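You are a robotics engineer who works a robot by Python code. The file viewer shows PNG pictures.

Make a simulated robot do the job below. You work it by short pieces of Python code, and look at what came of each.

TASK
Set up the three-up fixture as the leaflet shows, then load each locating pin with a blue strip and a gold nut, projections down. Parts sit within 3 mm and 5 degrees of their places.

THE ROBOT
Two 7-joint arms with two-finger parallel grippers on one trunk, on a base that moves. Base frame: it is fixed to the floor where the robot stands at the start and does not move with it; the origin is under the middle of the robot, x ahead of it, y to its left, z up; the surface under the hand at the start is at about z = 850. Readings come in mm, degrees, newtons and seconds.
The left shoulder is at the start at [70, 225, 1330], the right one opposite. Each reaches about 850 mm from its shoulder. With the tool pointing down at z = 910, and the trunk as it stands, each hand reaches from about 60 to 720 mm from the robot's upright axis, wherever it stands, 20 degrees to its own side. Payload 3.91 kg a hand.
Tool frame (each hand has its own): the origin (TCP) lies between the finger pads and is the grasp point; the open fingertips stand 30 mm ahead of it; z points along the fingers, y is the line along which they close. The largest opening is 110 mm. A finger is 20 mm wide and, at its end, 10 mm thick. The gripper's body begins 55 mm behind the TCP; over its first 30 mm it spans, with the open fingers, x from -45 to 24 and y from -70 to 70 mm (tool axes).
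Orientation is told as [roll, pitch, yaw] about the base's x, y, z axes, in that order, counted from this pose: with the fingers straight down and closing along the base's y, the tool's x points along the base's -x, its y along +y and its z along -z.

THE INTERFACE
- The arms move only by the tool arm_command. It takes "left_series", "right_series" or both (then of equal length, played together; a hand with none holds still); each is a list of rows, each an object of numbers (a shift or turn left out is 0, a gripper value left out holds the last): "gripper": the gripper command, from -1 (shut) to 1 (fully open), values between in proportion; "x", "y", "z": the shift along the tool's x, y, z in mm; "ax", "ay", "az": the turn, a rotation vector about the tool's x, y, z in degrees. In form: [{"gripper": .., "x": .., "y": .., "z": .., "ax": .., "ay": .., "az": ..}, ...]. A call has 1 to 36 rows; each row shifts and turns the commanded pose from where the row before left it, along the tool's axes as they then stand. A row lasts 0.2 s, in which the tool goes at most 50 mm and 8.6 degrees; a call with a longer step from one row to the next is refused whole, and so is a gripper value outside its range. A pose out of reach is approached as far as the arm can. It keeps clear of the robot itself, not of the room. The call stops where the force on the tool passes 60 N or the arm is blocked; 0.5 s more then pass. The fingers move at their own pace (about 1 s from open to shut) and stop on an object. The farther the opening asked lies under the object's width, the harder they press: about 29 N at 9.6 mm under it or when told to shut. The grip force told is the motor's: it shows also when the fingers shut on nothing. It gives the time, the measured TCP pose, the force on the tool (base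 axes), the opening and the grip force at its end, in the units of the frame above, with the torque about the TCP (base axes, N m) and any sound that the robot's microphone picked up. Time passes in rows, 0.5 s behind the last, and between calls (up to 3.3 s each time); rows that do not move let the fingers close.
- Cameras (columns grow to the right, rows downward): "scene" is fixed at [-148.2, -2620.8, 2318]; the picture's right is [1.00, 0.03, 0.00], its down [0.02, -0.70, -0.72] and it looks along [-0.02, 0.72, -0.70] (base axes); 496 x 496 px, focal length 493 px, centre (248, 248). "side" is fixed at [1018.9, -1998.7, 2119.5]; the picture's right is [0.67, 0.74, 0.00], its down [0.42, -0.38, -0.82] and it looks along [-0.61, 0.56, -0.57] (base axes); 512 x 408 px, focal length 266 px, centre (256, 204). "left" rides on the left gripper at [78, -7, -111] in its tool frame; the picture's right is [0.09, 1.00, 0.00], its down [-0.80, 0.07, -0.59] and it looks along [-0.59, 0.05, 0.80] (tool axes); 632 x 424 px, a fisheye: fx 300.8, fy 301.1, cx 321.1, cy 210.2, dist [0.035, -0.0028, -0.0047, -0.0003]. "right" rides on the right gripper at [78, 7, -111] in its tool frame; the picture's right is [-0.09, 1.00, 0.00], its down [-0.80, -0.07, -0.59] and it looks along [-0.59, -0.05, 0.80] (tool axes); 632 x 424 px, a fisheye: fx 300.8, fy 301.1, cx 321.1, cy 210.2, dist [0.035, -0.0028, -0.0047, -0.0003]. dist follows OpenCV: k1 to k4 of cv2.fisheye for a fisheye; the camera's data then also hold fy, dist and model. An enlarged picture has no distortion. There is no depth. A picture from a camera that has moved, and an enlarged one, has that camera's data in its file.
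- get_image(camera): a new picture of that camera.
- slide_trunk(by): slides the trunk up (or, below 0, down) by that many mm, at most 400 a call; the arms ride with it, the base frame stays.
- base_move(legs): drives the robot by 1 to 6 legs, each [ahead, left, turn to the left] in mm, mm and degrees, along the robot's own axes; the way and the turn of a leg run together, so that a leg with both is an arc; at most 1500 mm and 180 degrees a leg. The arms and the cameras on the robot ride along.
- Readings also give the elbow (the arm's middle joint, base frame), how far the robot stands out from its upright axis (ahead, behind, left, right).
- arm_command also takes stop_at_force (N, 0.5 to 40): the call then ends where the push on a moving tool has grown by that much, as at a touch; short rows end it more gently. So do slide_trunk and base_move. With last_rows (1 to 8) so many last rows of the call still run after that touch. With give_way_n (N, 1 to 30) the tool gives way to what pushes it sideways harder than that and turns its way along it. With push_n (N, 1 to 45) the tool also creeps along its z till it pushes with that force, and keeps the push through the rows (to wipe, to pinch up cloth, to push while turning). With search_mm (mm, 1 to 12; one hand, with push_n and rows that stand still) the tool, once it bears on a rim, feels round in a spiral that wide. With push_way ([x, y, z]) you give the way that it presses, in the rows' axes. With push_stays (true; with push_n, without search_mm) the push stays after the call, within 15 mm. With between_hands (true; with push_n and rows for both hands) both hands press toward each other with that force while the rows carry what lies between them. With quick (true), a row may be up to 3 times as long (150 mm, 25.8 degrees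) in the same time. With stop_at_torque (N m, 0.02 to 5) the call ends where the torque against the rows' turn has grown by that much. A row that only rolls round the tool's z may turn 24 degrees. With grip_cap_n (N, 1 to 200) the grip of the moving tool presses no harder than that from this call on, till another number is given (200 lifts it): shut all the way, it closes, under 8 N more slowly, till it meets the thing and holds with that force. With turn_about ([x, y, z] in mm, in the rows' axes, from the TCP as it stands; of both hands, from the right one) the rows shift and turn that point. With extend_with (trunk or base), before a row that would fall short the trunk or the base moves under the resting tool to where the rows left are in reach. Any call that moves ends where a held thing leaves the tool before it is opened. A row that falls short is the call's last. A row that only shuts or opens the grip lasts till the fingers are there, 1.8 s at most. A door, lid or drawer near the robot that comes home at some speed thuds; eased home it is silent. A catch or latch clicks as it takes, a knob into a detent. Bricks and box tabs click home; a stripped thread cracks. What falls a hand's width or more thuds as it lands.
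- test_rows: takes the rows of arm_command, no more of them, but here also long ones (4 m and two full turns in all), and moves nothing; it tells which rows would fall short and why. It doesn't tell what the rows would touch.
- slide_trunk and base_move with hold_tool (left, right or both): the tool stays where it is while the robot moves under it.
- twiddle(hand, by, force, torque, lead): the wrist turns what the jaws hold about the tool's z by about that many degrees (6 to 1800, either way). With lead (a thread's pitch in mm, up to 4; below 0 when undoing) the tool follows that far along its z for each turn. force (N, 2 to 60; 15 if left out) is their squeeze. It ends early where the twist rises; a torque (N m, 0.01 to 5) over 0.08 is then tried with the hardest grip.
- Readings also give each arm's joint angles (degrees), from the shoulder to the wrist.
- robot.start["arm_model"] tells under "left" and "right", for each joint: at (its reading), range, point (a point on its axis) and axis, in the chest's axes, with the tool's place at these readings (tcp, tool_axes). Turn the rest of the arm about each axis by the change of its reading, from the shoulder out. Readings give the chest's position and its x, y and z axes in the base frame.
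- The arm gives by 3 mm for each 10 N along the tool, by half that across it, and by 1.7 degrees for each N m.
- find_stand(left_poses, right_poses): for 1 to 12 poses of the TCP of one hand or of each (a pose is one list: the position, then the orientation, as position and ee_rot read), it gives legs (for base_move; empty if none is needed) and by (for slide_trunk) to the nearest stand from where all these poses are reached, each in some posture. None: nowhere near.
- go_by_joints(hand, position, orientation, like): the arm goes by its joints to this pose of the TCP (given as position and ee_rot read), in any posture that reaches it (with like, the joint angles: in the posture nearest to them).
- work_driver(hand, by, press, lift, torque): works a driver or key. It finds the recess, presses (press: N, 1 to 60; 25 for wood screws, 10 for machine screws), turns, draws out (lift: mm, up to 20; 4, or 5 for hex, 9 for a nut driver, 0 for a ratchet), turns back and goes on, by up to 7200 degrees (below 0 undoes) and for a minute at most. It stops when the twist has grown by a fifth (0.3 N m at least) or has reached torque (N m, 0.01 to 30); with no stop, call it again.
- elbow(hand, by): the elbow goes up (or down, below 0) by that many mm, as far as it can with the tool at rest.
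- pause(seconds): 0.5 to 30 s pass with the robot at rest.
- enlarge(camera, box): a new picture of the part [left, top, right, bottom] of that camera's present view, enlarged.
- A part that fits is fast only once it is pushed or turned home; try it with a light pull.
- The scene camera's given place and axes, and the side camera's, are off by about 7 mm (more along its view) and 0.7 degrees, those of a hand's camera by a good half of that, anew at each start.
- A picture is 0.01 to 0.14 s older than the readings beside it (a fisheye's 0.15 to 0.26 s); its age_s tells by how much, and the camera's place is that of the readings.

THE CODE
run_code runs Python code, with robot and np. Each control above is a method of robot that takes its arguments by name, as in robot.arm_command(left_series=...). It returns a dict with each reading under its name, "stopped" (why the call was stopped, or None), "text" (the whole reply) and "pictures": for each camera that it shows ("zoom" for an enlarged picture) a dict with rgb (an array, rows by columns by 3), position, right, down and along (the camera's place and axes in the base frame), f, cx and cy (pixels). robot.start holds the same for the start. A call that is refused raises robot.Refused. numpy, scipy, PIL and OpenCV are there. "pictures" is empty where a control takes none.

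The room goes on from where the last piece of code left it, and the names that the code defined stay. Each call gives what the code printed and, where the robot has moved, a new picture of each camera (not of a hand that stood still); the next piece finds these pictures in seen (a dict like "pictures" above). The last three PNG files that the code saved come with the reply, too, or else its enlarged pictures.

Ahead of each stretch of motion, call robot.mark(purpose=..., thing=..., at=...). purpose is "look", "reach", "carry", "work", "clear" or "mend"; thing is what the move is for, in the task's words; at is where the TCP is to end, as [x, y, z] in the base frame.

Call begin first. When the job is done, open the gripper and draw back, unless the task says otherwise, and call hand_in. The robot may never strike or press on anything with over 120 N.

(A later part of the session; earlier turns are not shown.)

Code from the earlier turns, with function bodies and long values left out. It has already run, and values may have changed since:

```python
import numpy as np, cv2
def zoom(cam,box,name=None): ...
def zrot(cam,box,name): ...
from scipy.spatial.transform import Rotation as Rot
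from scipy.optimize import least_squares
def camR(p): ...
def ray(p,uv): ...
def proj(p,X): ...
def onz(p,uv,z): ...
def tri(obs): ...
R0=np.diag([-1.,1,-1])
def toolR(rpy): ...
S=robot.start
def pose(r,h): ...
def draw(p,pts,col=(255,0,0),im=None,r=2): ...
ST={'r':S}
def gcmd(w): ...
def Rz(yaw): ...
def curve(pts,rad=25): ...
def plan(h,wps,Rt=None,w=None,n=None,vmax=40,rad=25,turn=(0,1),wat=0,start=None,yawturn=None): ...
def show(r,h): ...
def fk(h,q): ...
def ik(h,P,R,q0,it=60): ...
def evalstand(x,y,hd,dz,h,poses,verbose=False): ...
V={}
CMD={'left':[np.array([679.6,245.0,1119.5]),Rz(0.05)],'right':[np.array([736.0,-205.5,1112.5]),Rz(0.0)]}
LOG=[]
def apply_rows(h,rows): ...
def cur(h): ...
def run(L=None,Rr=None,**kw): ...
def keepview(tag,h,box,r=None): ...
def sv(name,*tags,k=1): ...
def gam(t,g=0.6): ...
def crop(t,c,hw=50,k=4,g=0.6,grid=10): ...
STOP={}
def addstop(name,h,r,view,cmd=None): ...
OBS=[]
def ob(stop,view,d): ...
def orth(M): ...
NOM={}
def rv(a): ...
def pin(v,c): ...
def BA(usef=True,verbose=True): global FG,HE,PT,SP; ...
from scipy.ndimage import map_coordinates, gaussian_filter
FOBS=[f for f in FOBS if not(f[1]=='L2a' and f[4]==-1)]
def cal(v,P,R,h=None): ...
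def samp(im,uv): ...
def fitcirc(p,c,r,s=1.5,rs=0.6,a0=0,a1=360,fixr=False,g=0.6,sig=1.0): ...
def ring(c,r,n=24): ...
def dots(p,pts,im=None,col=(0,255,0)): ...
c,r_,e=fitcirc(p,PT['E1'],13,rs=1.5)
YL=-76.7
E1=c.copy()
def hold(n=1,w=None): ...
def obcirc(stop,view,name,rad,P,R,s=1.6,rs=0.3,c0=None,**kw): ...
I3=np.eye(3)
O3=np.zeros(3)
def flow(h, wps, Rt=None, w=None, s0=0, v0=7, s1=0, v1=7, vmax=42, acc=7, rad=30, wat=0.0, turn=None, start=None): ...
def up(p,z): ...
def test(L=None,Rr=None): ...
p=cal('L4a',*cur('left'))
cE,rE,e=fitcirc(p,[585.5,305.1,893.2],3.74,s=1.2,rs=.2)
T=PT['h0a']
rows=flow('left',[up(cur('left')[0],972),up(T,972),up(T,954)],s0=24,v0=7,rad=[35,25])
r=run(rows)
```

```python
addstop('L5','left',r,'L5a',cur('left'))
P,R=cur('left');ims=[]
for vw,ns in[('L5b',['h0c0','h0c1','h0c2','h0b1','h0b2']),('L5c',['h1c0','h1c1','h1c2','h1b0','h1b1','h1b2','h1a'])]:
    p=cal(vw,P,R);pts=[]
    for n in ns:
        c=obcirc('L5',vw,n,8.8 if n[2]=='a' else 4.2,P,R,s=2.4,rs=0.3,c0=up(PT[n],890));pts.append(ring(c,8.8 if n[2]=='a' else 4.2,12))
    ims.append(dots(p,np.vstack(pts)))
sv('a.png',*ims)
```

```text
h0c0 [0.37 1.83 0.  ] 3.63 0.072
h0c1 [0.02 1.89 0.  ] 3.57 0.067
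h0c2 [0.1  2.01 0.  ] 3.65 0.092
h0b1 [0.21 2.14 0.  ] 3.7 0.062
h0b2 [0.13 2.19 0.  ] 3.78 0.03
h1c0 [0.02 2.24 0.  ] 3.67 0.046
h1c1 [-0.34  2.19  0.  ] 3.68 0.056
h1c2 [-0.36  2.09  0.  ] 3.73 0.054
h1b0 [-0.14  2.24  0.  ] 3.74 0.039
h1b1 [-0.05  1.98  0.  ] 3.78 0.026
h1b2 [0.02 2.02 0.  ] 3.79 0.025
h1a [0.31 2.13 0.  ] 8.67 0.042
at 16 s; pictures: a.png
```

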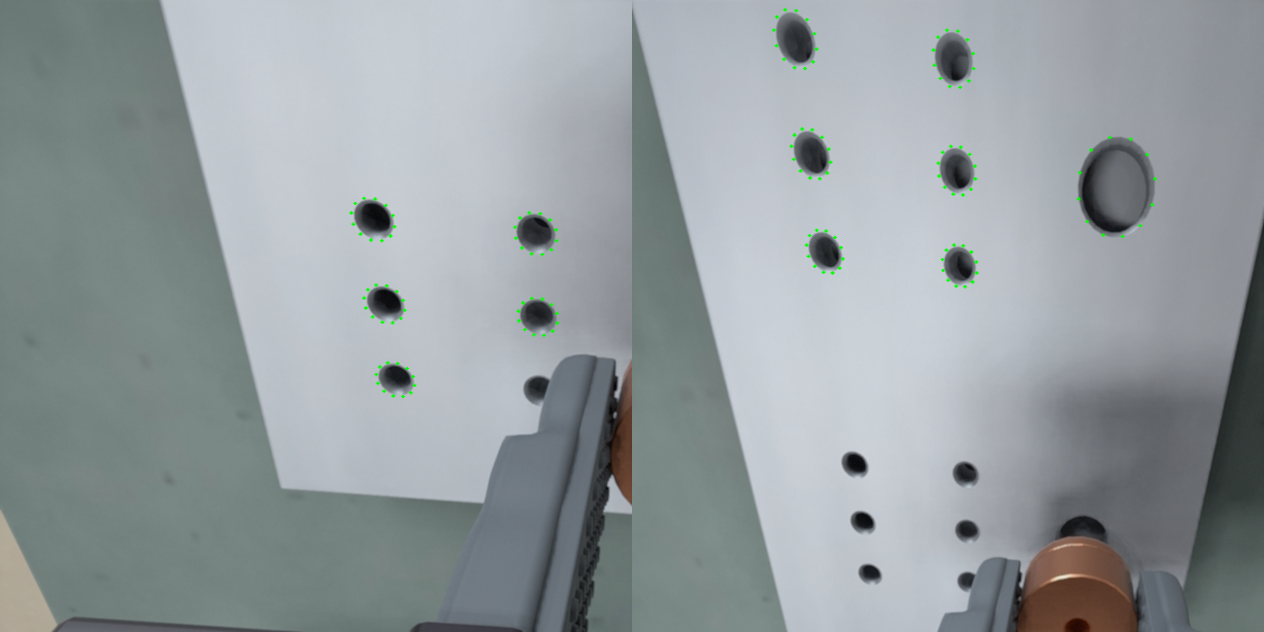

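```python
OBS=[o for o in OBS if o[0]!='L5']
for vw,ns in[('L5b',['h0c0','h0c1','h0c2','h0b1','h0b2']),('L5c',['h1c0','h1c1','h1c2','h1b0','h1b1','h1b2','h1a'])]:
    for n in ns: obcirc('L5',vw,n,8.7 if n[2]=='a' else 3.8,P,R,s=0.8,rs=0,fixr=True,c0=up(PT[n],890)+[0,2,0])
HN=[f'h{s}a' for s in range(3)]+[f'h{s}{a}{k}' for s in range(3) for a in'bc' for k in range(3)]
def holepos(n,q):
    a=np.radians(q[3]);u=np.array([np.cos(a),np.sin(a),0]);v=np.array([-np.sin(a),np.cos(a),0])
    du={'a':0,'b':-q[6],'c':-q[7]}[n[2]];dv=(int(n[1])-1)*q[4]+(0 if n[2]=='a' else (int(n[3])-1)*q[5])
    return q[:3]+du*u+dv*v
FQ=np.array([646.2,-19.4,890,13.3,85,17.5,32,64])
def BA(verbose=True):
    global HE,PT,SP,FG,FQ
    stops=list(STOP);names=sorted({o[2] for o in OBS if o[2] not in HN and (len({q[0] for q in OBS if q[2]==o[2]})>1)})
    X0=[PT[n] if n in PT else tri([(V[o[1]],o[3]) for o in OBS if o[2]==n])[0] for n in names]
    x0=np.r_[HE['left'][0]-NOM['left'][0],0,0,0,HE['right'][0]-NOM['right'][0],0,0,0,FG,np.zeros(6*len(stops)),FQ,np.ravel(X0)];i0=15;i1=15+6*len(stops)
    use=[o for o in OBS if o[2] in names or o[2] in HN]
    si=np.array([stops.index(o[0]) for o in use]);alln=names+HN;ni=np.array([alln.index(o[2]) for o in use]);hi=np.array([0 if STOP[o[0]]['h']=='left' else 1 for o in use])
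    K=np.array([[V[o[1]][k] for k in('f','cx','cy')] for o in use]);UV=np.array([o[3] for o in use]);SPm=np.array([STOP[s]['P'] for s in stops]);SRm=np.array([STOP[s]['R'] for s in stops])
    sh=np.array([0 if STOP[s]['h']=='left' else 1 for s in stops]);Nc=np.array([NOM[h][0] for h in('left','right')]);NR=np.array([NOM[h][1] for h in('left','right')])
    SC=np.array([STOP[s]['C'] for s in stops]);SCR=np.array([orth(STOP[s]['CR']) for s in stops])
    def unpack(x):
        he=x[:12].reshape(2,6);sp=x[i0:i1].reshape(-1,6)
        return Nc+he[:,:3],NR@rv(he[:,3:]),SPm+sp[:,:3],rv(sp[:,3:])@SRm,np.vstack([x[i1+8:].reshape(-1,3)]+[holepos(n,x[i1:i1+8]) for n in HN])
    def res(x,parts=False):
        c,Rc,P,R,X=unpack(x)
        q=np.einsum('nij,nj->ni',Rc[hi],np.einsum('nji,nj->ni',R[si],X[ni]-P[si])-c[hi]);r1=K[:,:1]*q[:,:2]/q[:,2:]+K[:,1:]-UV;r2=[]
        for h,v,w,sy,sx,uv,kind in FOBS:
            j=0 if h=='left' else 1;f=lambda z:pin(V[v],Rc[j]@(np.array([sx*x[13],sy*(w/2+x[12]),z])-c[j]))
            if kind=='c': r2.append(f(x[14])-uv)
            else:
                a,b=f(30),f(0);d=(b-a)/np.linalg.norm(b-a);r2.append(np.array([d[0]*(uv[1]-a[1])-d[1]*(uv[0]-a[0]),0]))
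        he=x[:12].reshape(2,6);sp=x[i0:i1].reshape(-1,6)
        r3=[he[:,:3]/3,he[:,3:]/0.4,sp[:,:3]/0.9,sp[:,3:]/0.12,(P+np.einsum('nij,nj->ni',R,Nc[sh])-SC)/0.9,np.degrees(Rot.from_matrix(R@NR[sh].transpose(0,2,1)@SCR).as_rotvec())/0.12,[(x[14]-30)/0.5]]
        if parts: return r1,np.array(r2)
        return np.concatenate([np.ravel(a) for a in[r1/0.8,np.array(r2)/2.0]+r3])
    sol=least_squares(res,x0,loss='soft_l1',f_scale=2,x_scale='jac',max_nfev=60);x=sol.x
    c,Rc,P,R,X=unpack(x);HE={h:(c[j],Rc[j]) for j,h in enumerate(('left','right'))};SP={s:(P[j],R[j]) for j,s in enumerate(stops)};PT.update(zip(alln,X));FG=x[12:15];FQ=x[i1:i1+8];r1,r2=res(x,True)
    if verbose:
        print('rms',r1.std(),r2.std(),'HE',x[:12],'finger',FG,'FQ',FQ)
        for i,s in enumerate(stops):print(s,SP[s][0],x[i0+6*i:i0+6*i+6],'rpy',rpy(SP[s][1]),'' if STOP[s]['cmd'] is None else SP[s][0]-STOP[s]['cmd'][0])
        print('big',[(o[1],o[2],e.round(1)) for o,e in zip(use,r1) if np.abs(e).max()>1.8])
def rpy(R): return Rot.from_matrix(R@R0).as_euler('xyz',degrees=True)
BA()
P,R=SP['L5'];p=cal('L5a',P,R);ztop=P[2]-12.5
cE,rE,e=fitcirc(p,up(P,ztop),3.74,s=1.4,rs=.2);cE2=fitcirc(p,cE,14.6,s=.6,rs=.4);print(cE,rE,cE2,'tool',R.T@(cE-P),'bore',PT['h0a'],fitcirc(p,PT['h0a'],8.7,s=.6,rs=0,fixr=True,a0=30,a1=170))
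sv('a.png',dots(p,np.r_[ring(PT['h0a'],8.7),ring(cE2[0],15),ring(cE2[0]-[0,0,22.5],15)]))
```

```text
h0c0 [ 0.45 -0.34  0.  ] 3.8 0.138
h0c1 [ 0.18 -0.27  0.  ] 3.8 0.167
h0c2 [0.24 0.06 0.  ] 3.8 0.072
h0b1 [0.3  0.14 0.  ] 3.8 0.08
h0b2 [0.14 0.19 0.  ] 3.8 0.037
h1c0 [0.17 0.19 0.  ] 3.8 0.113
h1c1 [-0.2   0.13  0.  ] 3.8 0.082
h1c2 [-0.27  0.05  0.  ] 3.8 0.052
h1b0 [-0.1  0.2  0. ] 3.8 0.062
h1b1 [-0.04 -0.03  0.  ] 3.8 0.031
h1b2 [0.02 0.01 0.  ] 3.8 0.026
h1a [0.33 0.11 0.  ] 8.7 0.033
rms 0.5015802034574662 1.578641072720222 HE [-1.88  0.99  1.93 -0.14  0.32  0.15  1.67 -2.01 -3.58  0.06  0.11  0.25] finger [ 0.9   9.76 30.03] FQ [647.34 -19.23 890.01  13.4   84.9   17.5   35.87  67.85]
L0 [ 463.11  302.63 1120.11] [ 0.21 -0.37  0.41 -0.13 -0.02  0.01] rpy [-0.03  0.09  0.11] 
L1 [ 680.41  245.29 1119.37] [ 1.11 -0.21 -0.43 -0.03 -0.01 -0.07] rpy [-0.03  0.19  0.03] 
L2 [586.85 305.14 952.96] [ 1.15  0.24 -0.24  0.06 -0.1   0.04] rpy [ -0.19  -0.07 -77.06] [-1.15 -0.86  0.96]
R0 [ 520.15 -146.48 1112.65] [-0.35  1.62 -0.05 -0.03  0.01  0.07] rpy [-0.03  0.01  0.07] 
R1 [ 735.63 -204.61 1113.42] [ 0.13 -0.21  1.62  0.05  0.03 -0.02] rpy [-0.05  0.13 -0.02] 
R2 [ 619.69 -339.7  1051.23] [ 0.29 -0.1   0.43 -0.07 -0.04 -0.  ] rpy [-0.08  0.09 19.8 ] [-0.31  0.3   1.23]
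L3 [584.89 305.39 906.24] [-1.01  0.19  0.94 -0.02  0.02  0.1 ] rpy [  0.07  -0.22 -76.9 ] [0.03 0.47 0.54]
L4 [586.03 304.65 905.99] [-0.27 -1.25 -0.41  0.06 -0.1  -0.05] rpy [ -0.09   0.23 -76.95] [ 0.53 -0.45  0.29]
L5 [ 666.46 -104.03  953.72] [-1.04 -1.33 -1.08 -0.03 -0.09 -0.08] rpy [ -0.02   0.15 -76.88] [ 0.67 -1.65 -0.28]
big [('L0a', 'S3', array([-2. , -0.7])), ('L2b', 'G4', array([-2., -1.]))]
[ 666.24 -103.49  941.22] 3.6464841399262915 (array([ 666.22, -103.4 ,  941.22]), np.float64(14.591022672557393), 0.05355287539762099) tool [ 0.55 -0.09 12.5 ] bore [ 667.02 -101.81  890.01] (array([ 667.27, -102.32,  890.01]), np.float64(8.7), 0.12335742392122026)
at 16 s; pictures: a.png
```

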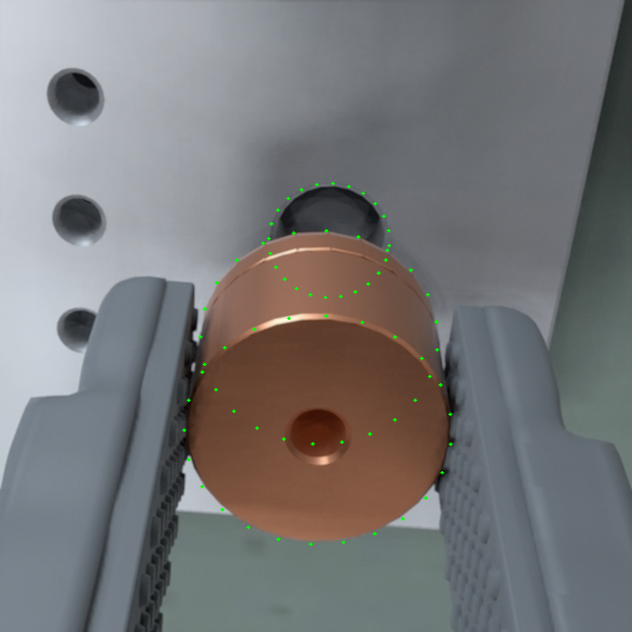

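```python
CMD['left']=[SP['L5'][0].copy(),SP['L5'][1].copy()]
tg=up(PT['h0a'],0)-up(cE2[0]-SP['L5'][0],0);print(tg)
rows=plan('left',[up(tg,949.5)],Rz(YL),n=2);rows+=plan('left',[up(tg,923.5)],n=7,start=(up(tg,949.5),Rz(YL)))
robot.mark(purpose='carry',thing='copper electrode',at=list(up(tg,925)))
r=run(rows,stop_at_force=10);print(r['text'])
keepview('L6a','left',[250,90,390,230]);keepview('R6a','right',[470,140,540,215]);sv('a.png',gam('L6a'),gam('R6a'))
```

```text
[ 667.26 -102.44    0.  ]
left t 18.0 pos [666.4, -103.1, 925.6] rot [0.2, -0.1, -76.5] F [-0.5, -2.1, 2.5] T [-0.07, 0.01, -0.01] w 29.5 gf 28.9 stopped None
   | left joints allow a turn about the tool's z of: [290.0, -90.0]
   cmd [ 667.26 -102.44  923.5 ] meas-cmd [-0.86 -0.66  2.1 ]
clock: 18.0
left_position: [666.4, -103.1, 925.6]
left_ee_rot: [0.2, -0.1, -76.5]
left_force: [-0.5, -2.1, 2.5]
left_ft_torque: [-0.07, 0.01, -0.01]
left_gripper_width: 29.5
left_grip_force: 28.9
left_joint angles: [86.0, 0.8, -112.4, 77.8, -66.9, 0.3, 91.4]
left_elbow: [584.7, 152.8, 1304.6]
right_position: [619.1, -342.5, 1051.3]
right_ee_rot: [0.1, 0.1, 19.8]
right_force: [-0.2, 0.7, -0.1]
right_ft_torque: [-0.02, 0.02, -0.02]
right_gripper_width: 34.0
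right_grip_force: 0.1
right_joint angles: [119.2, 62.3, -127.6, 120.2, -73.7, 5.6, 124.5]
right_elbow: [424.7, -541.5, 1395.2]
left joints allow a turn about the tool's z of: [290.0, -90.0]
trunk travel left (down, up): [-825.0, 115.0]
robot x, y, heading: [214.0, -57.5, 0.1]
stands out: [511.0, 265.0, 286.0, 563.0]
chest position: [220.1, -60.3, 1331.3]
chest axes: [[1.0, -0.0002, -0.0037], [0.0002, 1.0, 0.0021], [0.0037, -0.0021, 1.0]]
at 18 s; pictures: scene, left, side, a.png
```

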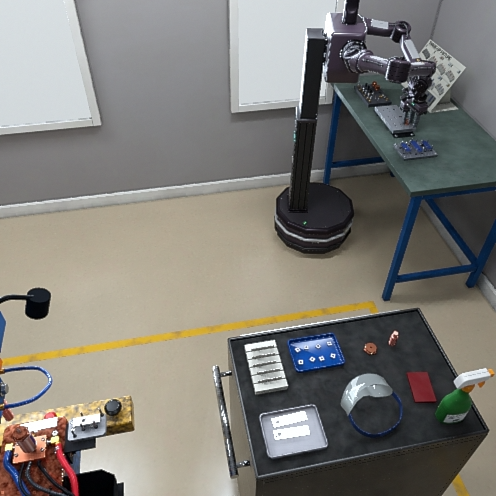

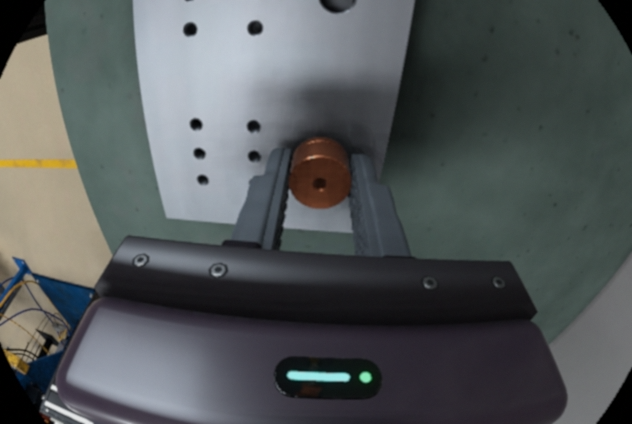

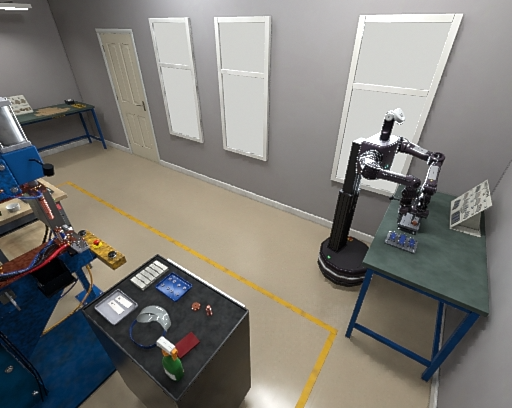

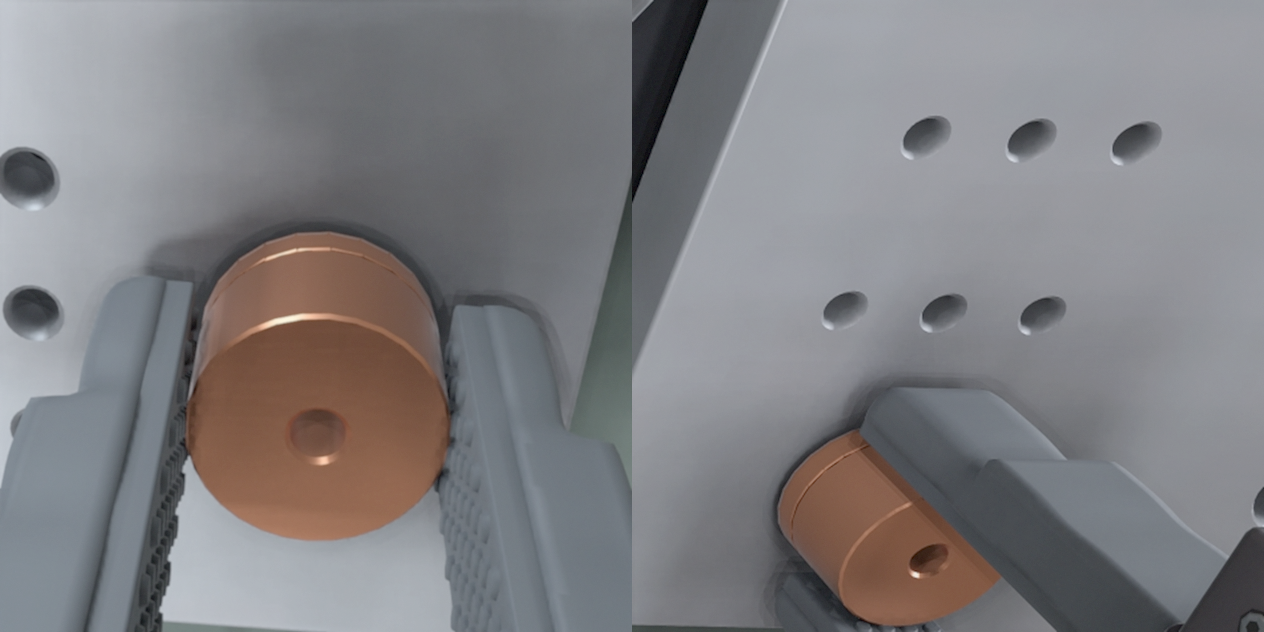

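```python
def prior(h,r,view):
    P,R=pose(r,h);v=V[view];c,Rc=NOM[h];R2=orth(camR(v)).T@Rc;Rm=orth(R+R2)
    return 0.5*(P+v['position']-Rm@c),Rm
def solvepose(h,P0,R0_,obs,sp=1.0,sr=0.1):
    c,Rc=HE[h]
    def res(x):
        P=P0+x[:3];R=rv(x[3:])@R0_
        return np.r_[np.ravel([(pin(V[v],Rc@(R.T@(X-P)-c))-uv)/0.8 for v,X,uv in obs]),x[:3]/sp,x[3:]/sr]
    s=least_squares(res,np.zeros(6),loss='soft_l1',f_scale=1.5);x=s.x
    return P0+x[:3],rv(x[3:])@R0_,np.abs(s.fun[:-6]).reshape(-1,2).max(1)*0.8
def boxfor(h,P,R,pts,m=14,minsz=105):
    p=cal(dict(S['pictures'][h],h=h),P,R);uv=np.atleast_2d(proj(p,pts));lo=uv.min(0)-m;hi=uv.max(0)+m;c=(lo+hi)/2;sz=np.maximum(hi-lo,minsz)
    lo=np.clip(c-sz/2,0,[632,424]-sz);return [*lo,*(lo+sz)]
def visible(h,P,R,X,w,rad=4,held=0):
    # is a circle at X in the picture and clear of the fingers and the gripper's body
    c,Rc=HE[h];p=cal(dict(S['pictures'][h],h=h),P,R);uv=proj(p,ring(X,rad+1,8))
    if uv[:,1].min()<2 or uv[:,0].min()<25 or uv[:,0].max()>607: return False
    for Y in ring(X,rad+.7,8):
        d=R.T@(Y-P)-c
        for z in np.arange(-50,31,4.):
            q=c+d*(z-c[2])/d[2]
            if z<(R.T@(Y-P))[2] and abs(q[0])<11 and (w/2-held*w/2-1)<abs(q[1])<w/2+(11.5 if z>8 else 17): return False
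        q=c+d*(-55-c[2])/d[2]
        if q[0]<27: return False
    return True
NS=[6]
def locate(h,feats,r=None,s=2.0,show_=None,rebase=True,sr=0.1):
    # feats: list of groups, each a list of (name, position, radius); one enlarged view per group
    r=ST['r'] if r is None else r;NS[0]+=1;stop=f'{h[0].upper()}{NS[0]}';obs=[];ims=[];P=None;meas=[]
    P0,R0_=pose(r,h)
    for gi,grp in enumerate(feats):
        if not grp: continue
        tag=f'{stop}_{gi}';keepview(tag,h,boxfor(h,P0,R0_,np.vstack([ring(X,ra,8) for _,X,ra in grp])),r)
        if P is None: Pp,Rp=prior(h,r,tag);P,R=Pp,Rp;addstop(stop,h,r,tag,cur(h))
        meas.append((tag,grp))
    for it in range(2):
        obs=[];names=[]
        for tag,grp in meas:
            p=cal(tag,P,R)
            for n,X,ra in grp:
                c,_,e=fitcirc(p,X,ra,s=s if it==0 else 0.4,rs=0,fixr=True);obs.append((tag,np.array(X),proj(p,c)));names.append(n)
        P,R,e=solvepose(h,Pp,Rp,obs,sr=sr)
    for (tag,X,uv),n,ee in zip(obs,names,e):
        if ee<2.5 and n: ob(stop,tag,{n:uv})
    SP[stop]=(P,R);print(stop,'true',P,'rpy',rpy(R),'true-cmd',P-cur(h)[0],'true-read',P-Pp,'res px',e.round(1))
    if show_: sv(show_,*[dots(cal(tag,P,R),np.vstack([ring(X,ra,12) for _,X,ra in grp])) for tag,grp in meas][:3])
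    if rebase: CMD[h]=[P.copy(),R.copy()]
    return P,R
FREE=set(HN)
def fixfeats(h,r=None,held=1,skip=()):
    r=ST['r'] if r is None else r;P,R=pose(r,h);out=[]
    for s_ in range(3):
        out.append([(n,PT[n],8.7 if n[2]=='a' else 3.8) for n in HN if n[1]==str(s_) and n in FREE and n not in skip and visible(h,P,R,PT[n],r[h+'_gripper_width'],8.7 if n[2]=='a' else 3.8,held)])
    return out
FREE.discard('h0a')
Pa,Ra=locate('left',fixfeats('left'),rebase=False)
robot.mark(purpose='work',thing='copper electrode',at=list(up(tg,925)))
r=run(plan('left',[up(tg,919)-[0,0.3,0]],n=3)+hold(2))
Pb,Rb=locate('left',fixfeats('left'),rebase=False,show_='a.png')
keepview('L8a','left',[250,90,390,230])
for t_,(P,R) in(('L6a',(Pa,Ra)),('L8a',(Pb,Rb))): print(fitcirc(cal(t_,P,R),up(PT['h0a'],912.8),14.6,s=1.0,rs=.2))
```

```text
L7 true [ 667.31 -102.33  926.49] rpy [  0.28  -0.08 -76.52] true-cmd [0.05 0.11 2.99] true-read [0.3  0.09 1.31] res px [0.3 0.3 0.3 0.9 0.5 0.2 0.2]
left t 19.1 pos [667.1, -102.6, 924.0] rot [0.1, -0.1, -76.5] F [-1.2, -1.7, 9.7] T [-0.03, 0.15, 0.0] w 29.5 gf 28.4 stopped None
   | left joints allow a turn about the tool's z of: [290.0, -90.0] | heard: snap
   cmd [ 667.26 -102.74  919.  ] meas-cmd [-0.16  0.14  5.  ]
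L8 true [ 667.32 -102.55  924.32] rpy [  0.1   -0.05 -76.53] true-cmd [0.06 0.19 5.32] true-read [0.57 0.15 0.52] res px [0.5 0.1 0.1 0.7 0.4 0.2 0.3]
(array([ 667.36, -102.42,  912.8 ]), np.float64(14.742578622634062), 0.05114483370405566)
(array([ 666.8 , -101.05,  912.8 ]), np.float64(14.735555903810146), 0.026503318558523326)
at 19 s; pictures: scene, side, a.png
```

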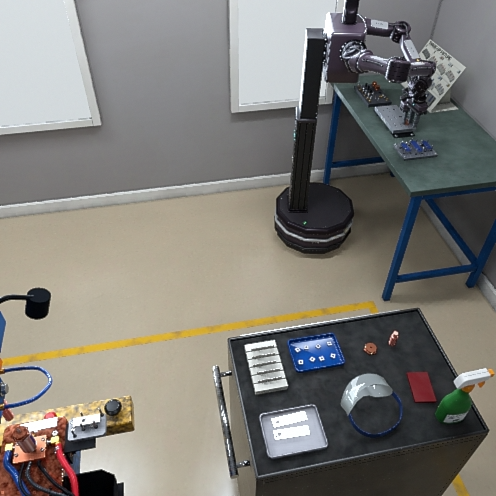

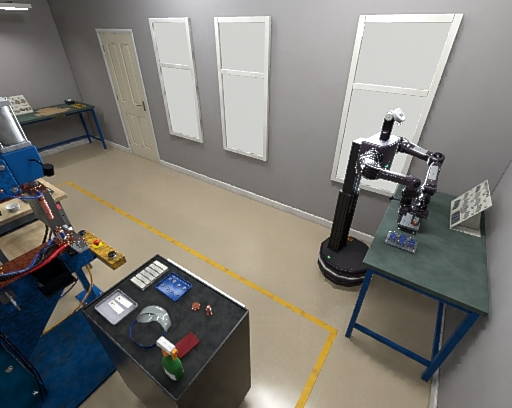

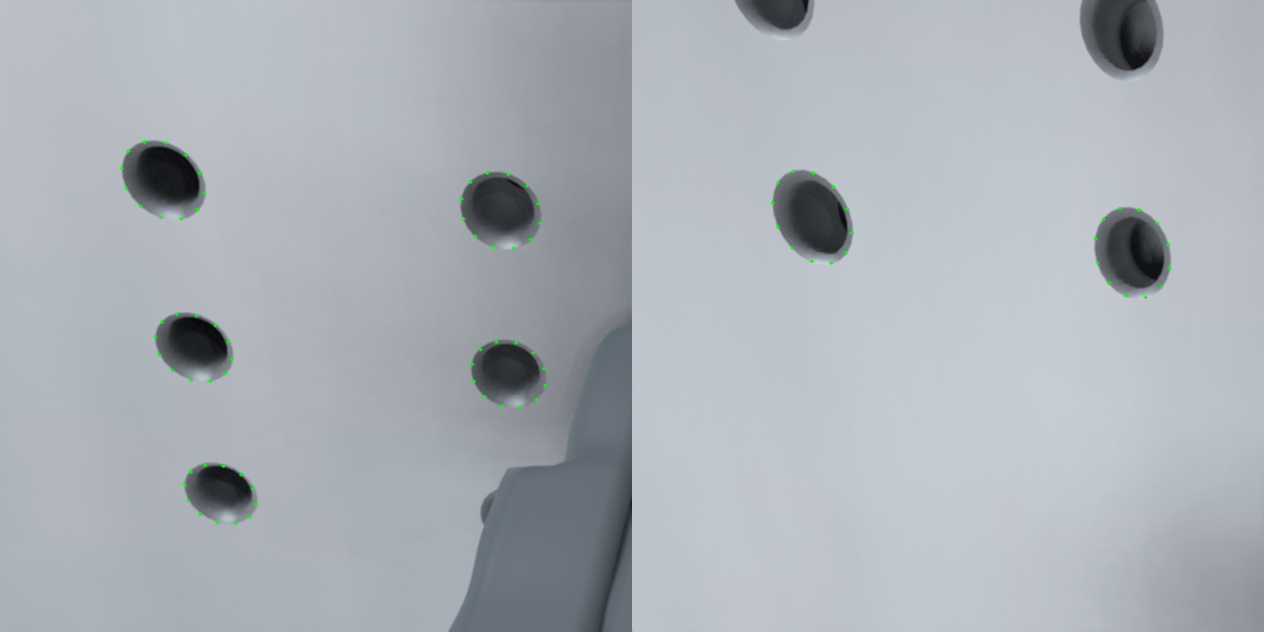

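```python
def quiet(r,h):
    ST['r']=r
    extra=[l for l in r['text'].split('\n') if not any(l.startswith(k) for k in('left_','right_','clock','trunk travel','robot x','stands out','chest','left joints allow','right joints allow'))]
    print(h,'t',r['clock'],'pos',r[h+'_position'],'rot',r[h+'_ee_rot'],'F',r[h+'_force'],'T',r[h+'_ft_torque'],'w',r[h+'_gripper_width'],'gf',r[h+'_grip_force'],'stopped',r['stopped'],extra or '')
show=quiet
def dz(h,d,n=2,w=None,lat=(0,0)): return plan(h,[cur(h)[0]+[lat[0],lat[1],d]],n=n,w=w)
r=run(dz('left',-3)+hold(2))
Pc,Rc_=locate('left',fixfeats('left'),rebase=False)
r=run(dz('left',8.0,3)+hold(2))
Pd,Rd=locate('left',fixfeats('left'),rebase=False)
keepview('L10a','left',[250,90,390,230]);keepview('R10a','right',[470,140,540,215]);sv('a.png',gam('L10a'),gam('R10a'))
```

```text
left t 20.0 pos [667.0, -102.6, 924.0] rot [0.1, -0.1, -76.5] F [-1.7, 0.1, 17.2] T [0.0, 0.18, -0.06] w 29.5 gf 29.0 stopped None 
   cmd [ 667.26 -102.74  916.  ] meas-cmd [-0.26  0.14  8.  ]
L9 true [ 667.32 -102.56  924.28] rpy [  0.12  -0.05 -76.53] true-cmd [0.06 0.18 8.28] true-read [0.64 0.18 0.48] res px [0.5 0.1 0.1 0.7 0.4 0.2 0.2]
left t 21.1 pos [667.0, -102.6, 924.0] rot [0.1, -0.1, -76.5] F [-0.6, -2.1, -0.7] T [-0.05, 0.15, -0.02] w 29.5 gf 29.1 stopped None 
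   cmd [ 667.26 -102.74  924.  ] meas-cmd [-0.26  0.14 -0.  ]
L10 true [ 667.32 -102.55  924.28] rpy [  0.11  -0.05 -76.53] true-cmd [0.06 0.18 0.28] true-read [0.66 0.14 0.48] res px [0.4 0.1 0.2 0.8 0.4 0.2 0.2]
at 21 s; pictures: scene, side, a.png
```

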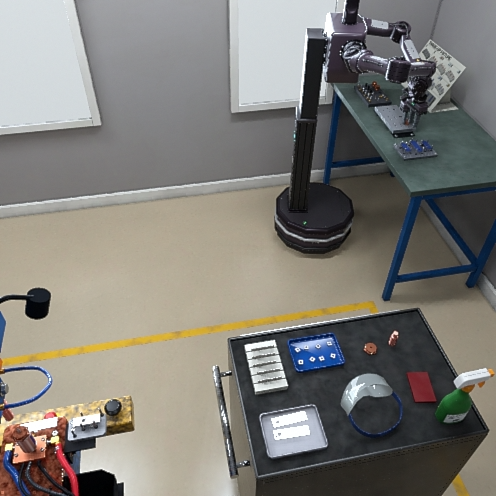

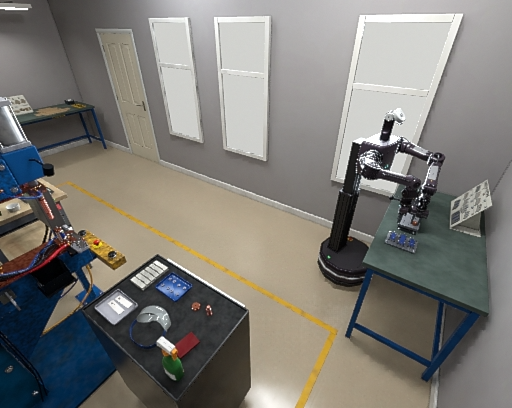

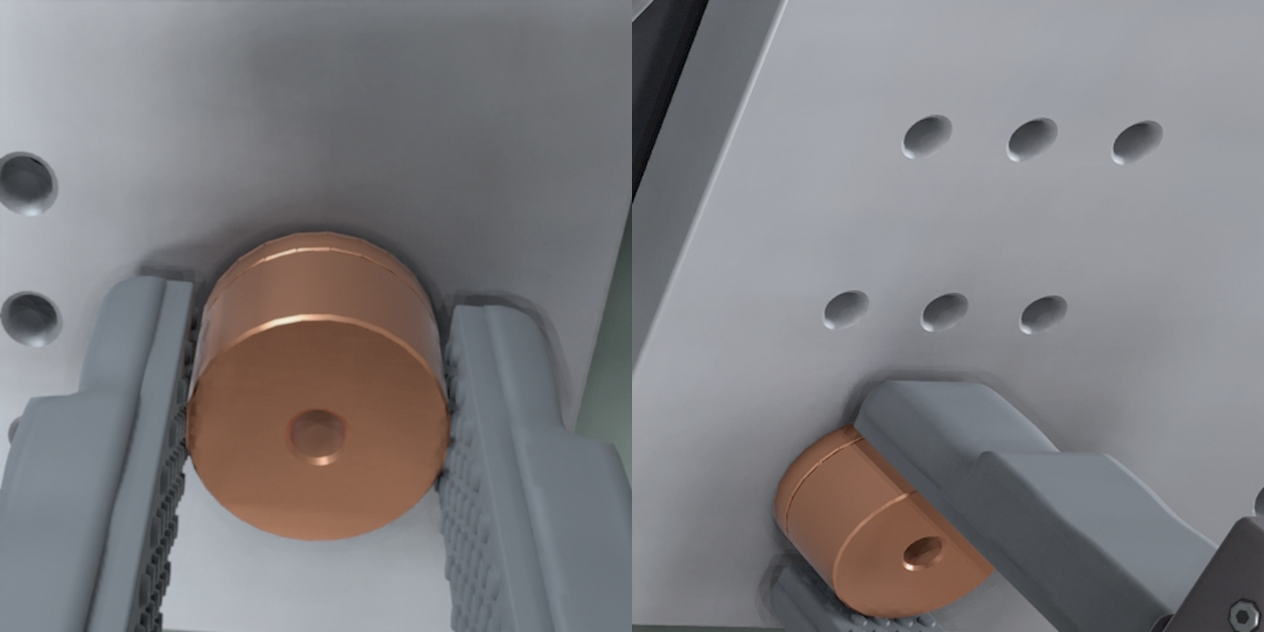

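```python
r=run(dz('left',1.6,1)+hold(2))
Pe,Re=locate('left',fixfeats('left'),rebase=False)
print('rise',Pe[2]-Pd[2])
if Pe[2]-Pd[2]<0.5:
    CMD['left'][0]=CMD['left'][0]+[0,0,0.0]
    E2=PT['E2'];print(E2)
    robot.mark(purpose='clear',thing='copper electrode',at=list(up(Pe,960)))
    r=run(hold(1,44))
    rows=flow('left',[up(Pe,968),up(E2,968),up(E2,905.7)],Rz(YL),s0=8,v0=10,s1=20,v1=12,rad=[28,34]);print(len(rows));test(rows)
    robot.mark(purpose='reach',thing='second copper electrode',at=list(up(E2,905.7)))
    r=run(rows)
    keepview('t','left',[250,100,390,240]);sv('a.png',gam('t'))
```

```text
left t 21.8 pos [667.0, -102.6, 924.0] rot [0.1, -0.1, -76.5] F [0.2, -3.6, -6.4] T [-0.09, 0.01, -0.04] w 29.5 gf 29.4 stopped None 
   cmd [ 667.26 -102.74  925.6 ] meas-cmd [-0.26  0.14 -1.6 ]
L11 true [ 667.32 -102.55  924.29] rpy [  0.11  -0.06 -76.53] true-cmd [ 0.06  0.19 -1.31] true-read [0.65 0.15 0.48] res px [0.5 0.1 0.2 0.8 0.4 0.2 0.2]
rise 0.004618631907419513
[574.26 353.94 893.57]
left t 23.0 pos [667.3, -102.6, 924.3] rot [0.1, 0.0, -76.5] F [0.2, 0.2, -0.2] T [-0.01, 0.01, -0.01] w 44.3 gf 0.1 stopped None 
   cmd [ 667.26 -102.74  925.6 ] meas-cmd [ 0.04  0.14 -1.3 ]
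22
left t 28.4 pos [571.7, 356.4, 905.4] rot [0.1, -0.1, -76.5] F [0.7, 0.2, -0.2] T [0.04, -0.01, 0.01] w 44.3 gf 0.0 stopped None 
   cmd [574.26 353.94 905.7 ] meas-cmd [-2.56  2.46 -0.3 ]
at 28 s; pictures: scene, left, side, a.png
```

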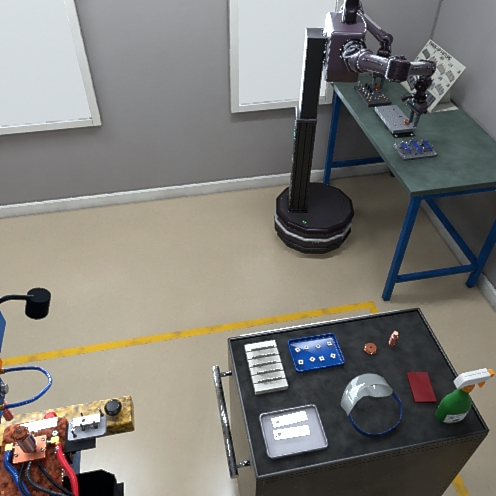

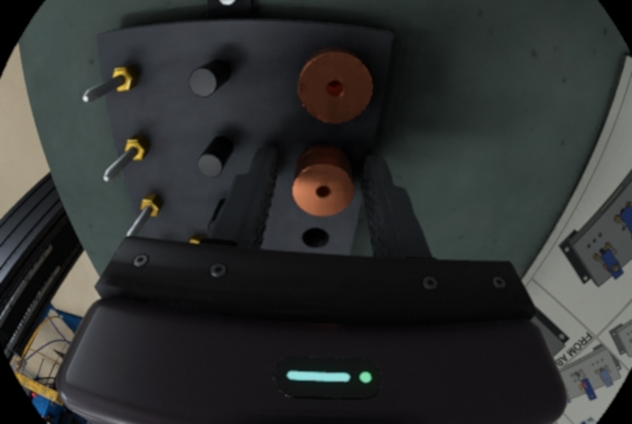

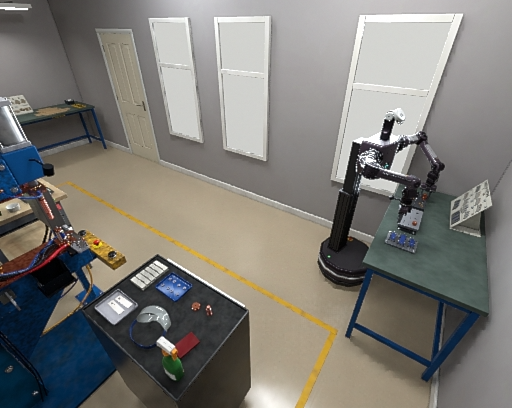

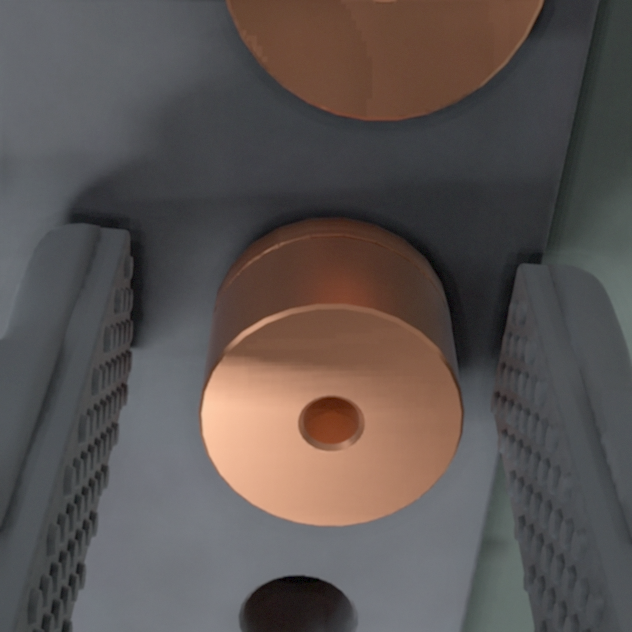

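```python
CMD['left'][1]=toolR([0.18,-0.07,-76.5]);RL=toolR([0.1,0,-76.6])
G={'left':np.diag([0,0.0047,0.]),'right':np.diag([0,0.0047,0.])}
def apply_rows(h,rows):
    P,R=CMD[h]
    for w in rows:
        P=P+(I3+G[h])@R@np.array([w.get('x',0),w.get('y',0),w.get('z',0)]);R=R@Rot.from_rotvec(np.radians([w.get('ax',0),w.get('ay',0),w.get('az',0)])).as_matrix()
    CMD[h]=[P,R]
def comp(h,rows):
    R=CMD[h][1];out=[];Gi=np.linalg.inv(I3+G[h])
    for w in rows:
        w=dict(w);d=R.T@Gi@R@np.array([w.get('x',0),w.get('y',0),w.get('z',0)])
        if any(k in w for k in'xyz'): w.update(x=round(float(d[0]),4),y=round(float(d[1]),4),z=round(float(d[2]),4))
        R=R@Rot.from_rotvec(np.radians([w.get('ax',0),w.get('ay',0),w.get('az',0)])).as_matrix();out.append(w)
    return out
def run(L=None,Rr=None,**kw):
    a={}
    if L is not None:L=comp('left',L);a['left_series']=L
    if Rr is not None:Rr=comp('right',Rr);a['right_series']=Rr
    r=robot.arm_command(**a,**kw)
    for h,rows in(('left',L),('right',Rr)):
        if rows is not None:
            apply_rows(h,rows);show(r,h);print('   cmd',CMD[h][0],'meas-cmd',np.array(r[h+'_position'])-CMD[h][0]);LOG.append((h,CMD[h][0].copy(),CMD[h][1].copy(),r))
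    return r
ERR=[]
def loc(h,feats,rebase=True,**kw):
    P,R=locate(h,feats,rebase=False,**kw)
    if rebase: ERR.append((h,P.copy(),P-CMD[h][0]));CMD[h][0]=P.copy()
    return P,R
for n,z in(('B3',PT['B2'][2]),('E3',PT['E2'][2]),('G6',PT['G5'][2])):
    o=[o for o in OBS if o[2]==n][0];PT[n]=onz(cal(o[1],*SP[o[0]]),o[3],z);print(n,PT[n])
print(PT['B1'],PT['B2'],PT['E1'],PT['E2'])
P,R=loc('left',[[('E2',PT['E2'],14.68)],[('E3',PT['E3'],14.68)],[('B2',PT['B2'],6.05),('B3',PT['B3'],6.05)]],show_='a.png')
```

```text
B3 [509.19 390.05 892.73]
E3 [562.08 402.28 893.57]
G6 [460.13 378.17 909.56]
[527.27 311.99 892.94] [517.9  350.95 892.73] [585.74 305.21 893.32] [574.26 353.94 893.57]
L12 true [571.47 356.   904.78] rpy [  0.29  -0.13 -76.97] true-cmd [-2.79  2.06 -0.92] true-read [-0.11 -0.06 -0.28] res px [4.4 4.6 1.3 2. ]
at 28 s; pictures: a.png
```

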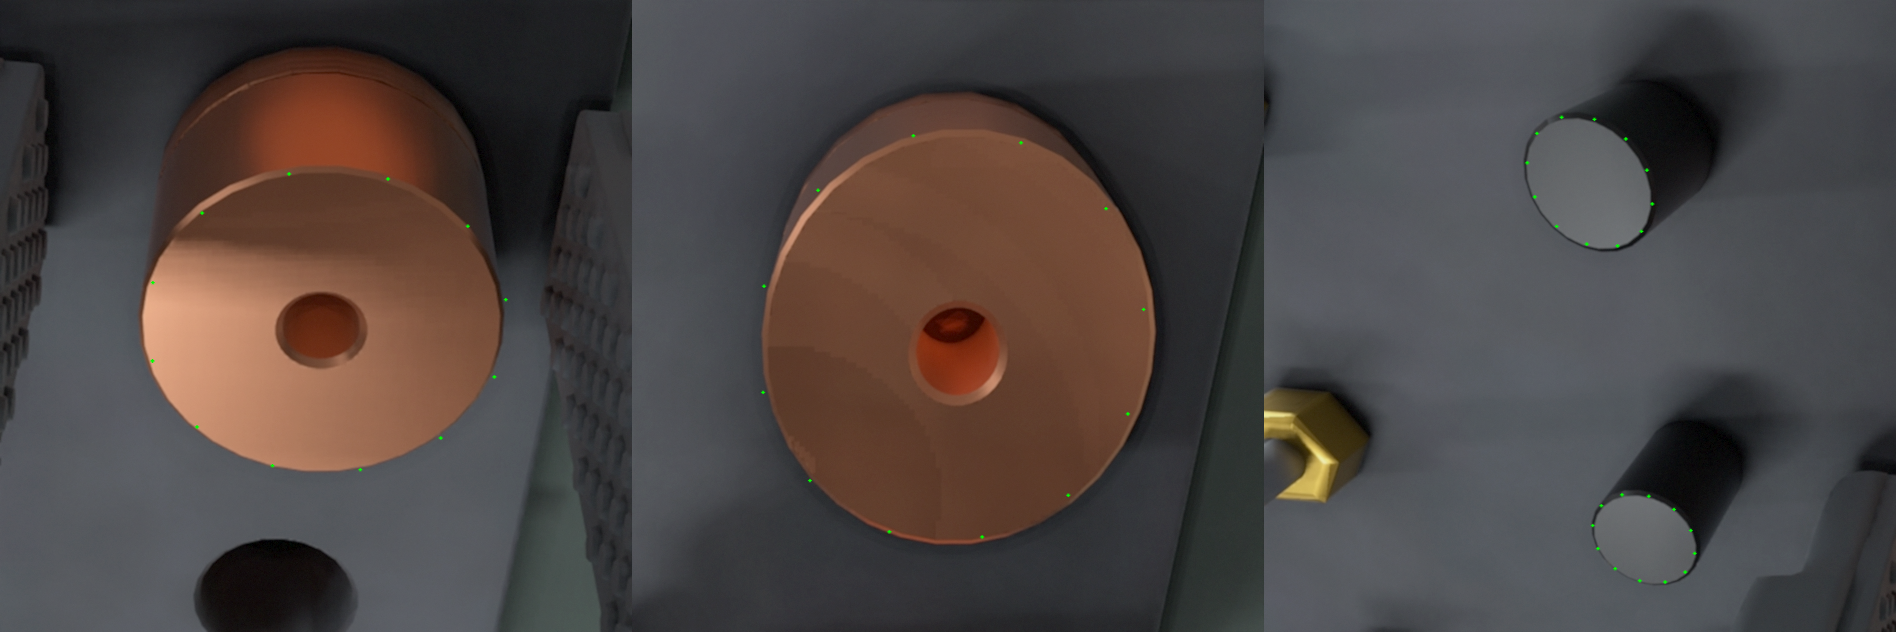

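```python
def lastview(h,gi=0): return f'{h[0].upper()}{NS[0]}_{gi}'
cE=fitcirc(cal(lastview('left'),P,R),PT['E2'],14.68,s=1.0,rs=.2);c3=fitcirc(cal(lastview('left',1),P,R),PT['E3'],14.68,s=1.2,rs=.2);print(cE,c3);PT['E3']=c3[0]
def grasp(h,X,thing,Rt=None,n=1):
    robot.mark(purpose='reach',thing=thing,at=[float(x) for x in X])
    return run(**{'L' if h=='left' else 'Rr':plan(h,[X],Rt,n=n)+hold(1,0)})
r=grasp('left',up(cE[0],905.7),'second copper electrode',n=2)
def heldcirc(h,depth,rad,s=1.6,rs=.2,save=None,**kw):
    keepview('held',h,[268,125,373,230]);p=cal('held',O3,R0);c,r_,e=fitcirc(p,[0,0,-depth],rad,s=s,rs=rs,**kw);t=R0.T@c;print('held in tool',t,round(r_,2),round(e,3))
    if save: sv(save,dots(p,ring(c,r_)))
    return t
heldcirc('left',12.5,14.65)
assert abs(r['left_gripper_width']-29.5)<1
T=PT['h1a']
rows=flow('left',[up(cur('left')[0],970),up(T,970),up(T,950)],RL,s0=22,v0=8,rad=[35,25]);print(len(rows));test(rows)
robot.mark(purpose='carry',thing='second copper electrode',at=list(up(T,924.3)))
r=run(rows)
P,R=loc('left',fixfeats('left',skip=['h1a']),show_='a.png');t=heldcirc('left',12.5,14.65,save='b.png')
```

```text
(array([573.84, 353.78, 893.57]), np.float64(14.508994304161556), 0.021575898287718227) (array([562.66, 402.38, 893.57]), np.float64(14.882499938978357), 0.024276823208649326)
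left t 29.8 pos [575.0, 353.7, 908.5] rot [-0.2, -0.2, -76.5] F [-0.4, 0.5, 0.6] T [-0.02, 0.01, 0.04] w 29.4 gf 29.1 stopped None 
   cmd [573.84 353.78 905.7 ] meas-cmd [ 1.16 -0.08  2.8 ]
held in tool [ 0.98 -0.14 12.5 ] 14.42 0.031
20
left t 35.0 pos [649.0, -18.4, 950.9] rot [-0.2, -0.2, -76.5] F [0.3, -0.3, -1.5] T [-0.03, 0.01, 0.0] w 29.4 gf 28.8 stopped None 
   cmd [647.34 -19.23 950.  ] meas-cmd [1.66 0.83 0.9 ]
L13 true [649.08 -19.05 951.24] rpy [ -0.06  -0.13 -76.49] true-cmd [1.74 0.17 1.24] true-read [ 0.24 -0.18  0.58] res px [0.2 0.5 0.3 0.2 0.1 0.3 0.1 0.3]
held in tool [ 0.93 -0.11 12.5 ] 14.46 0.048
at 35 s; pictures: scene, left, side, a.png, b.png
```

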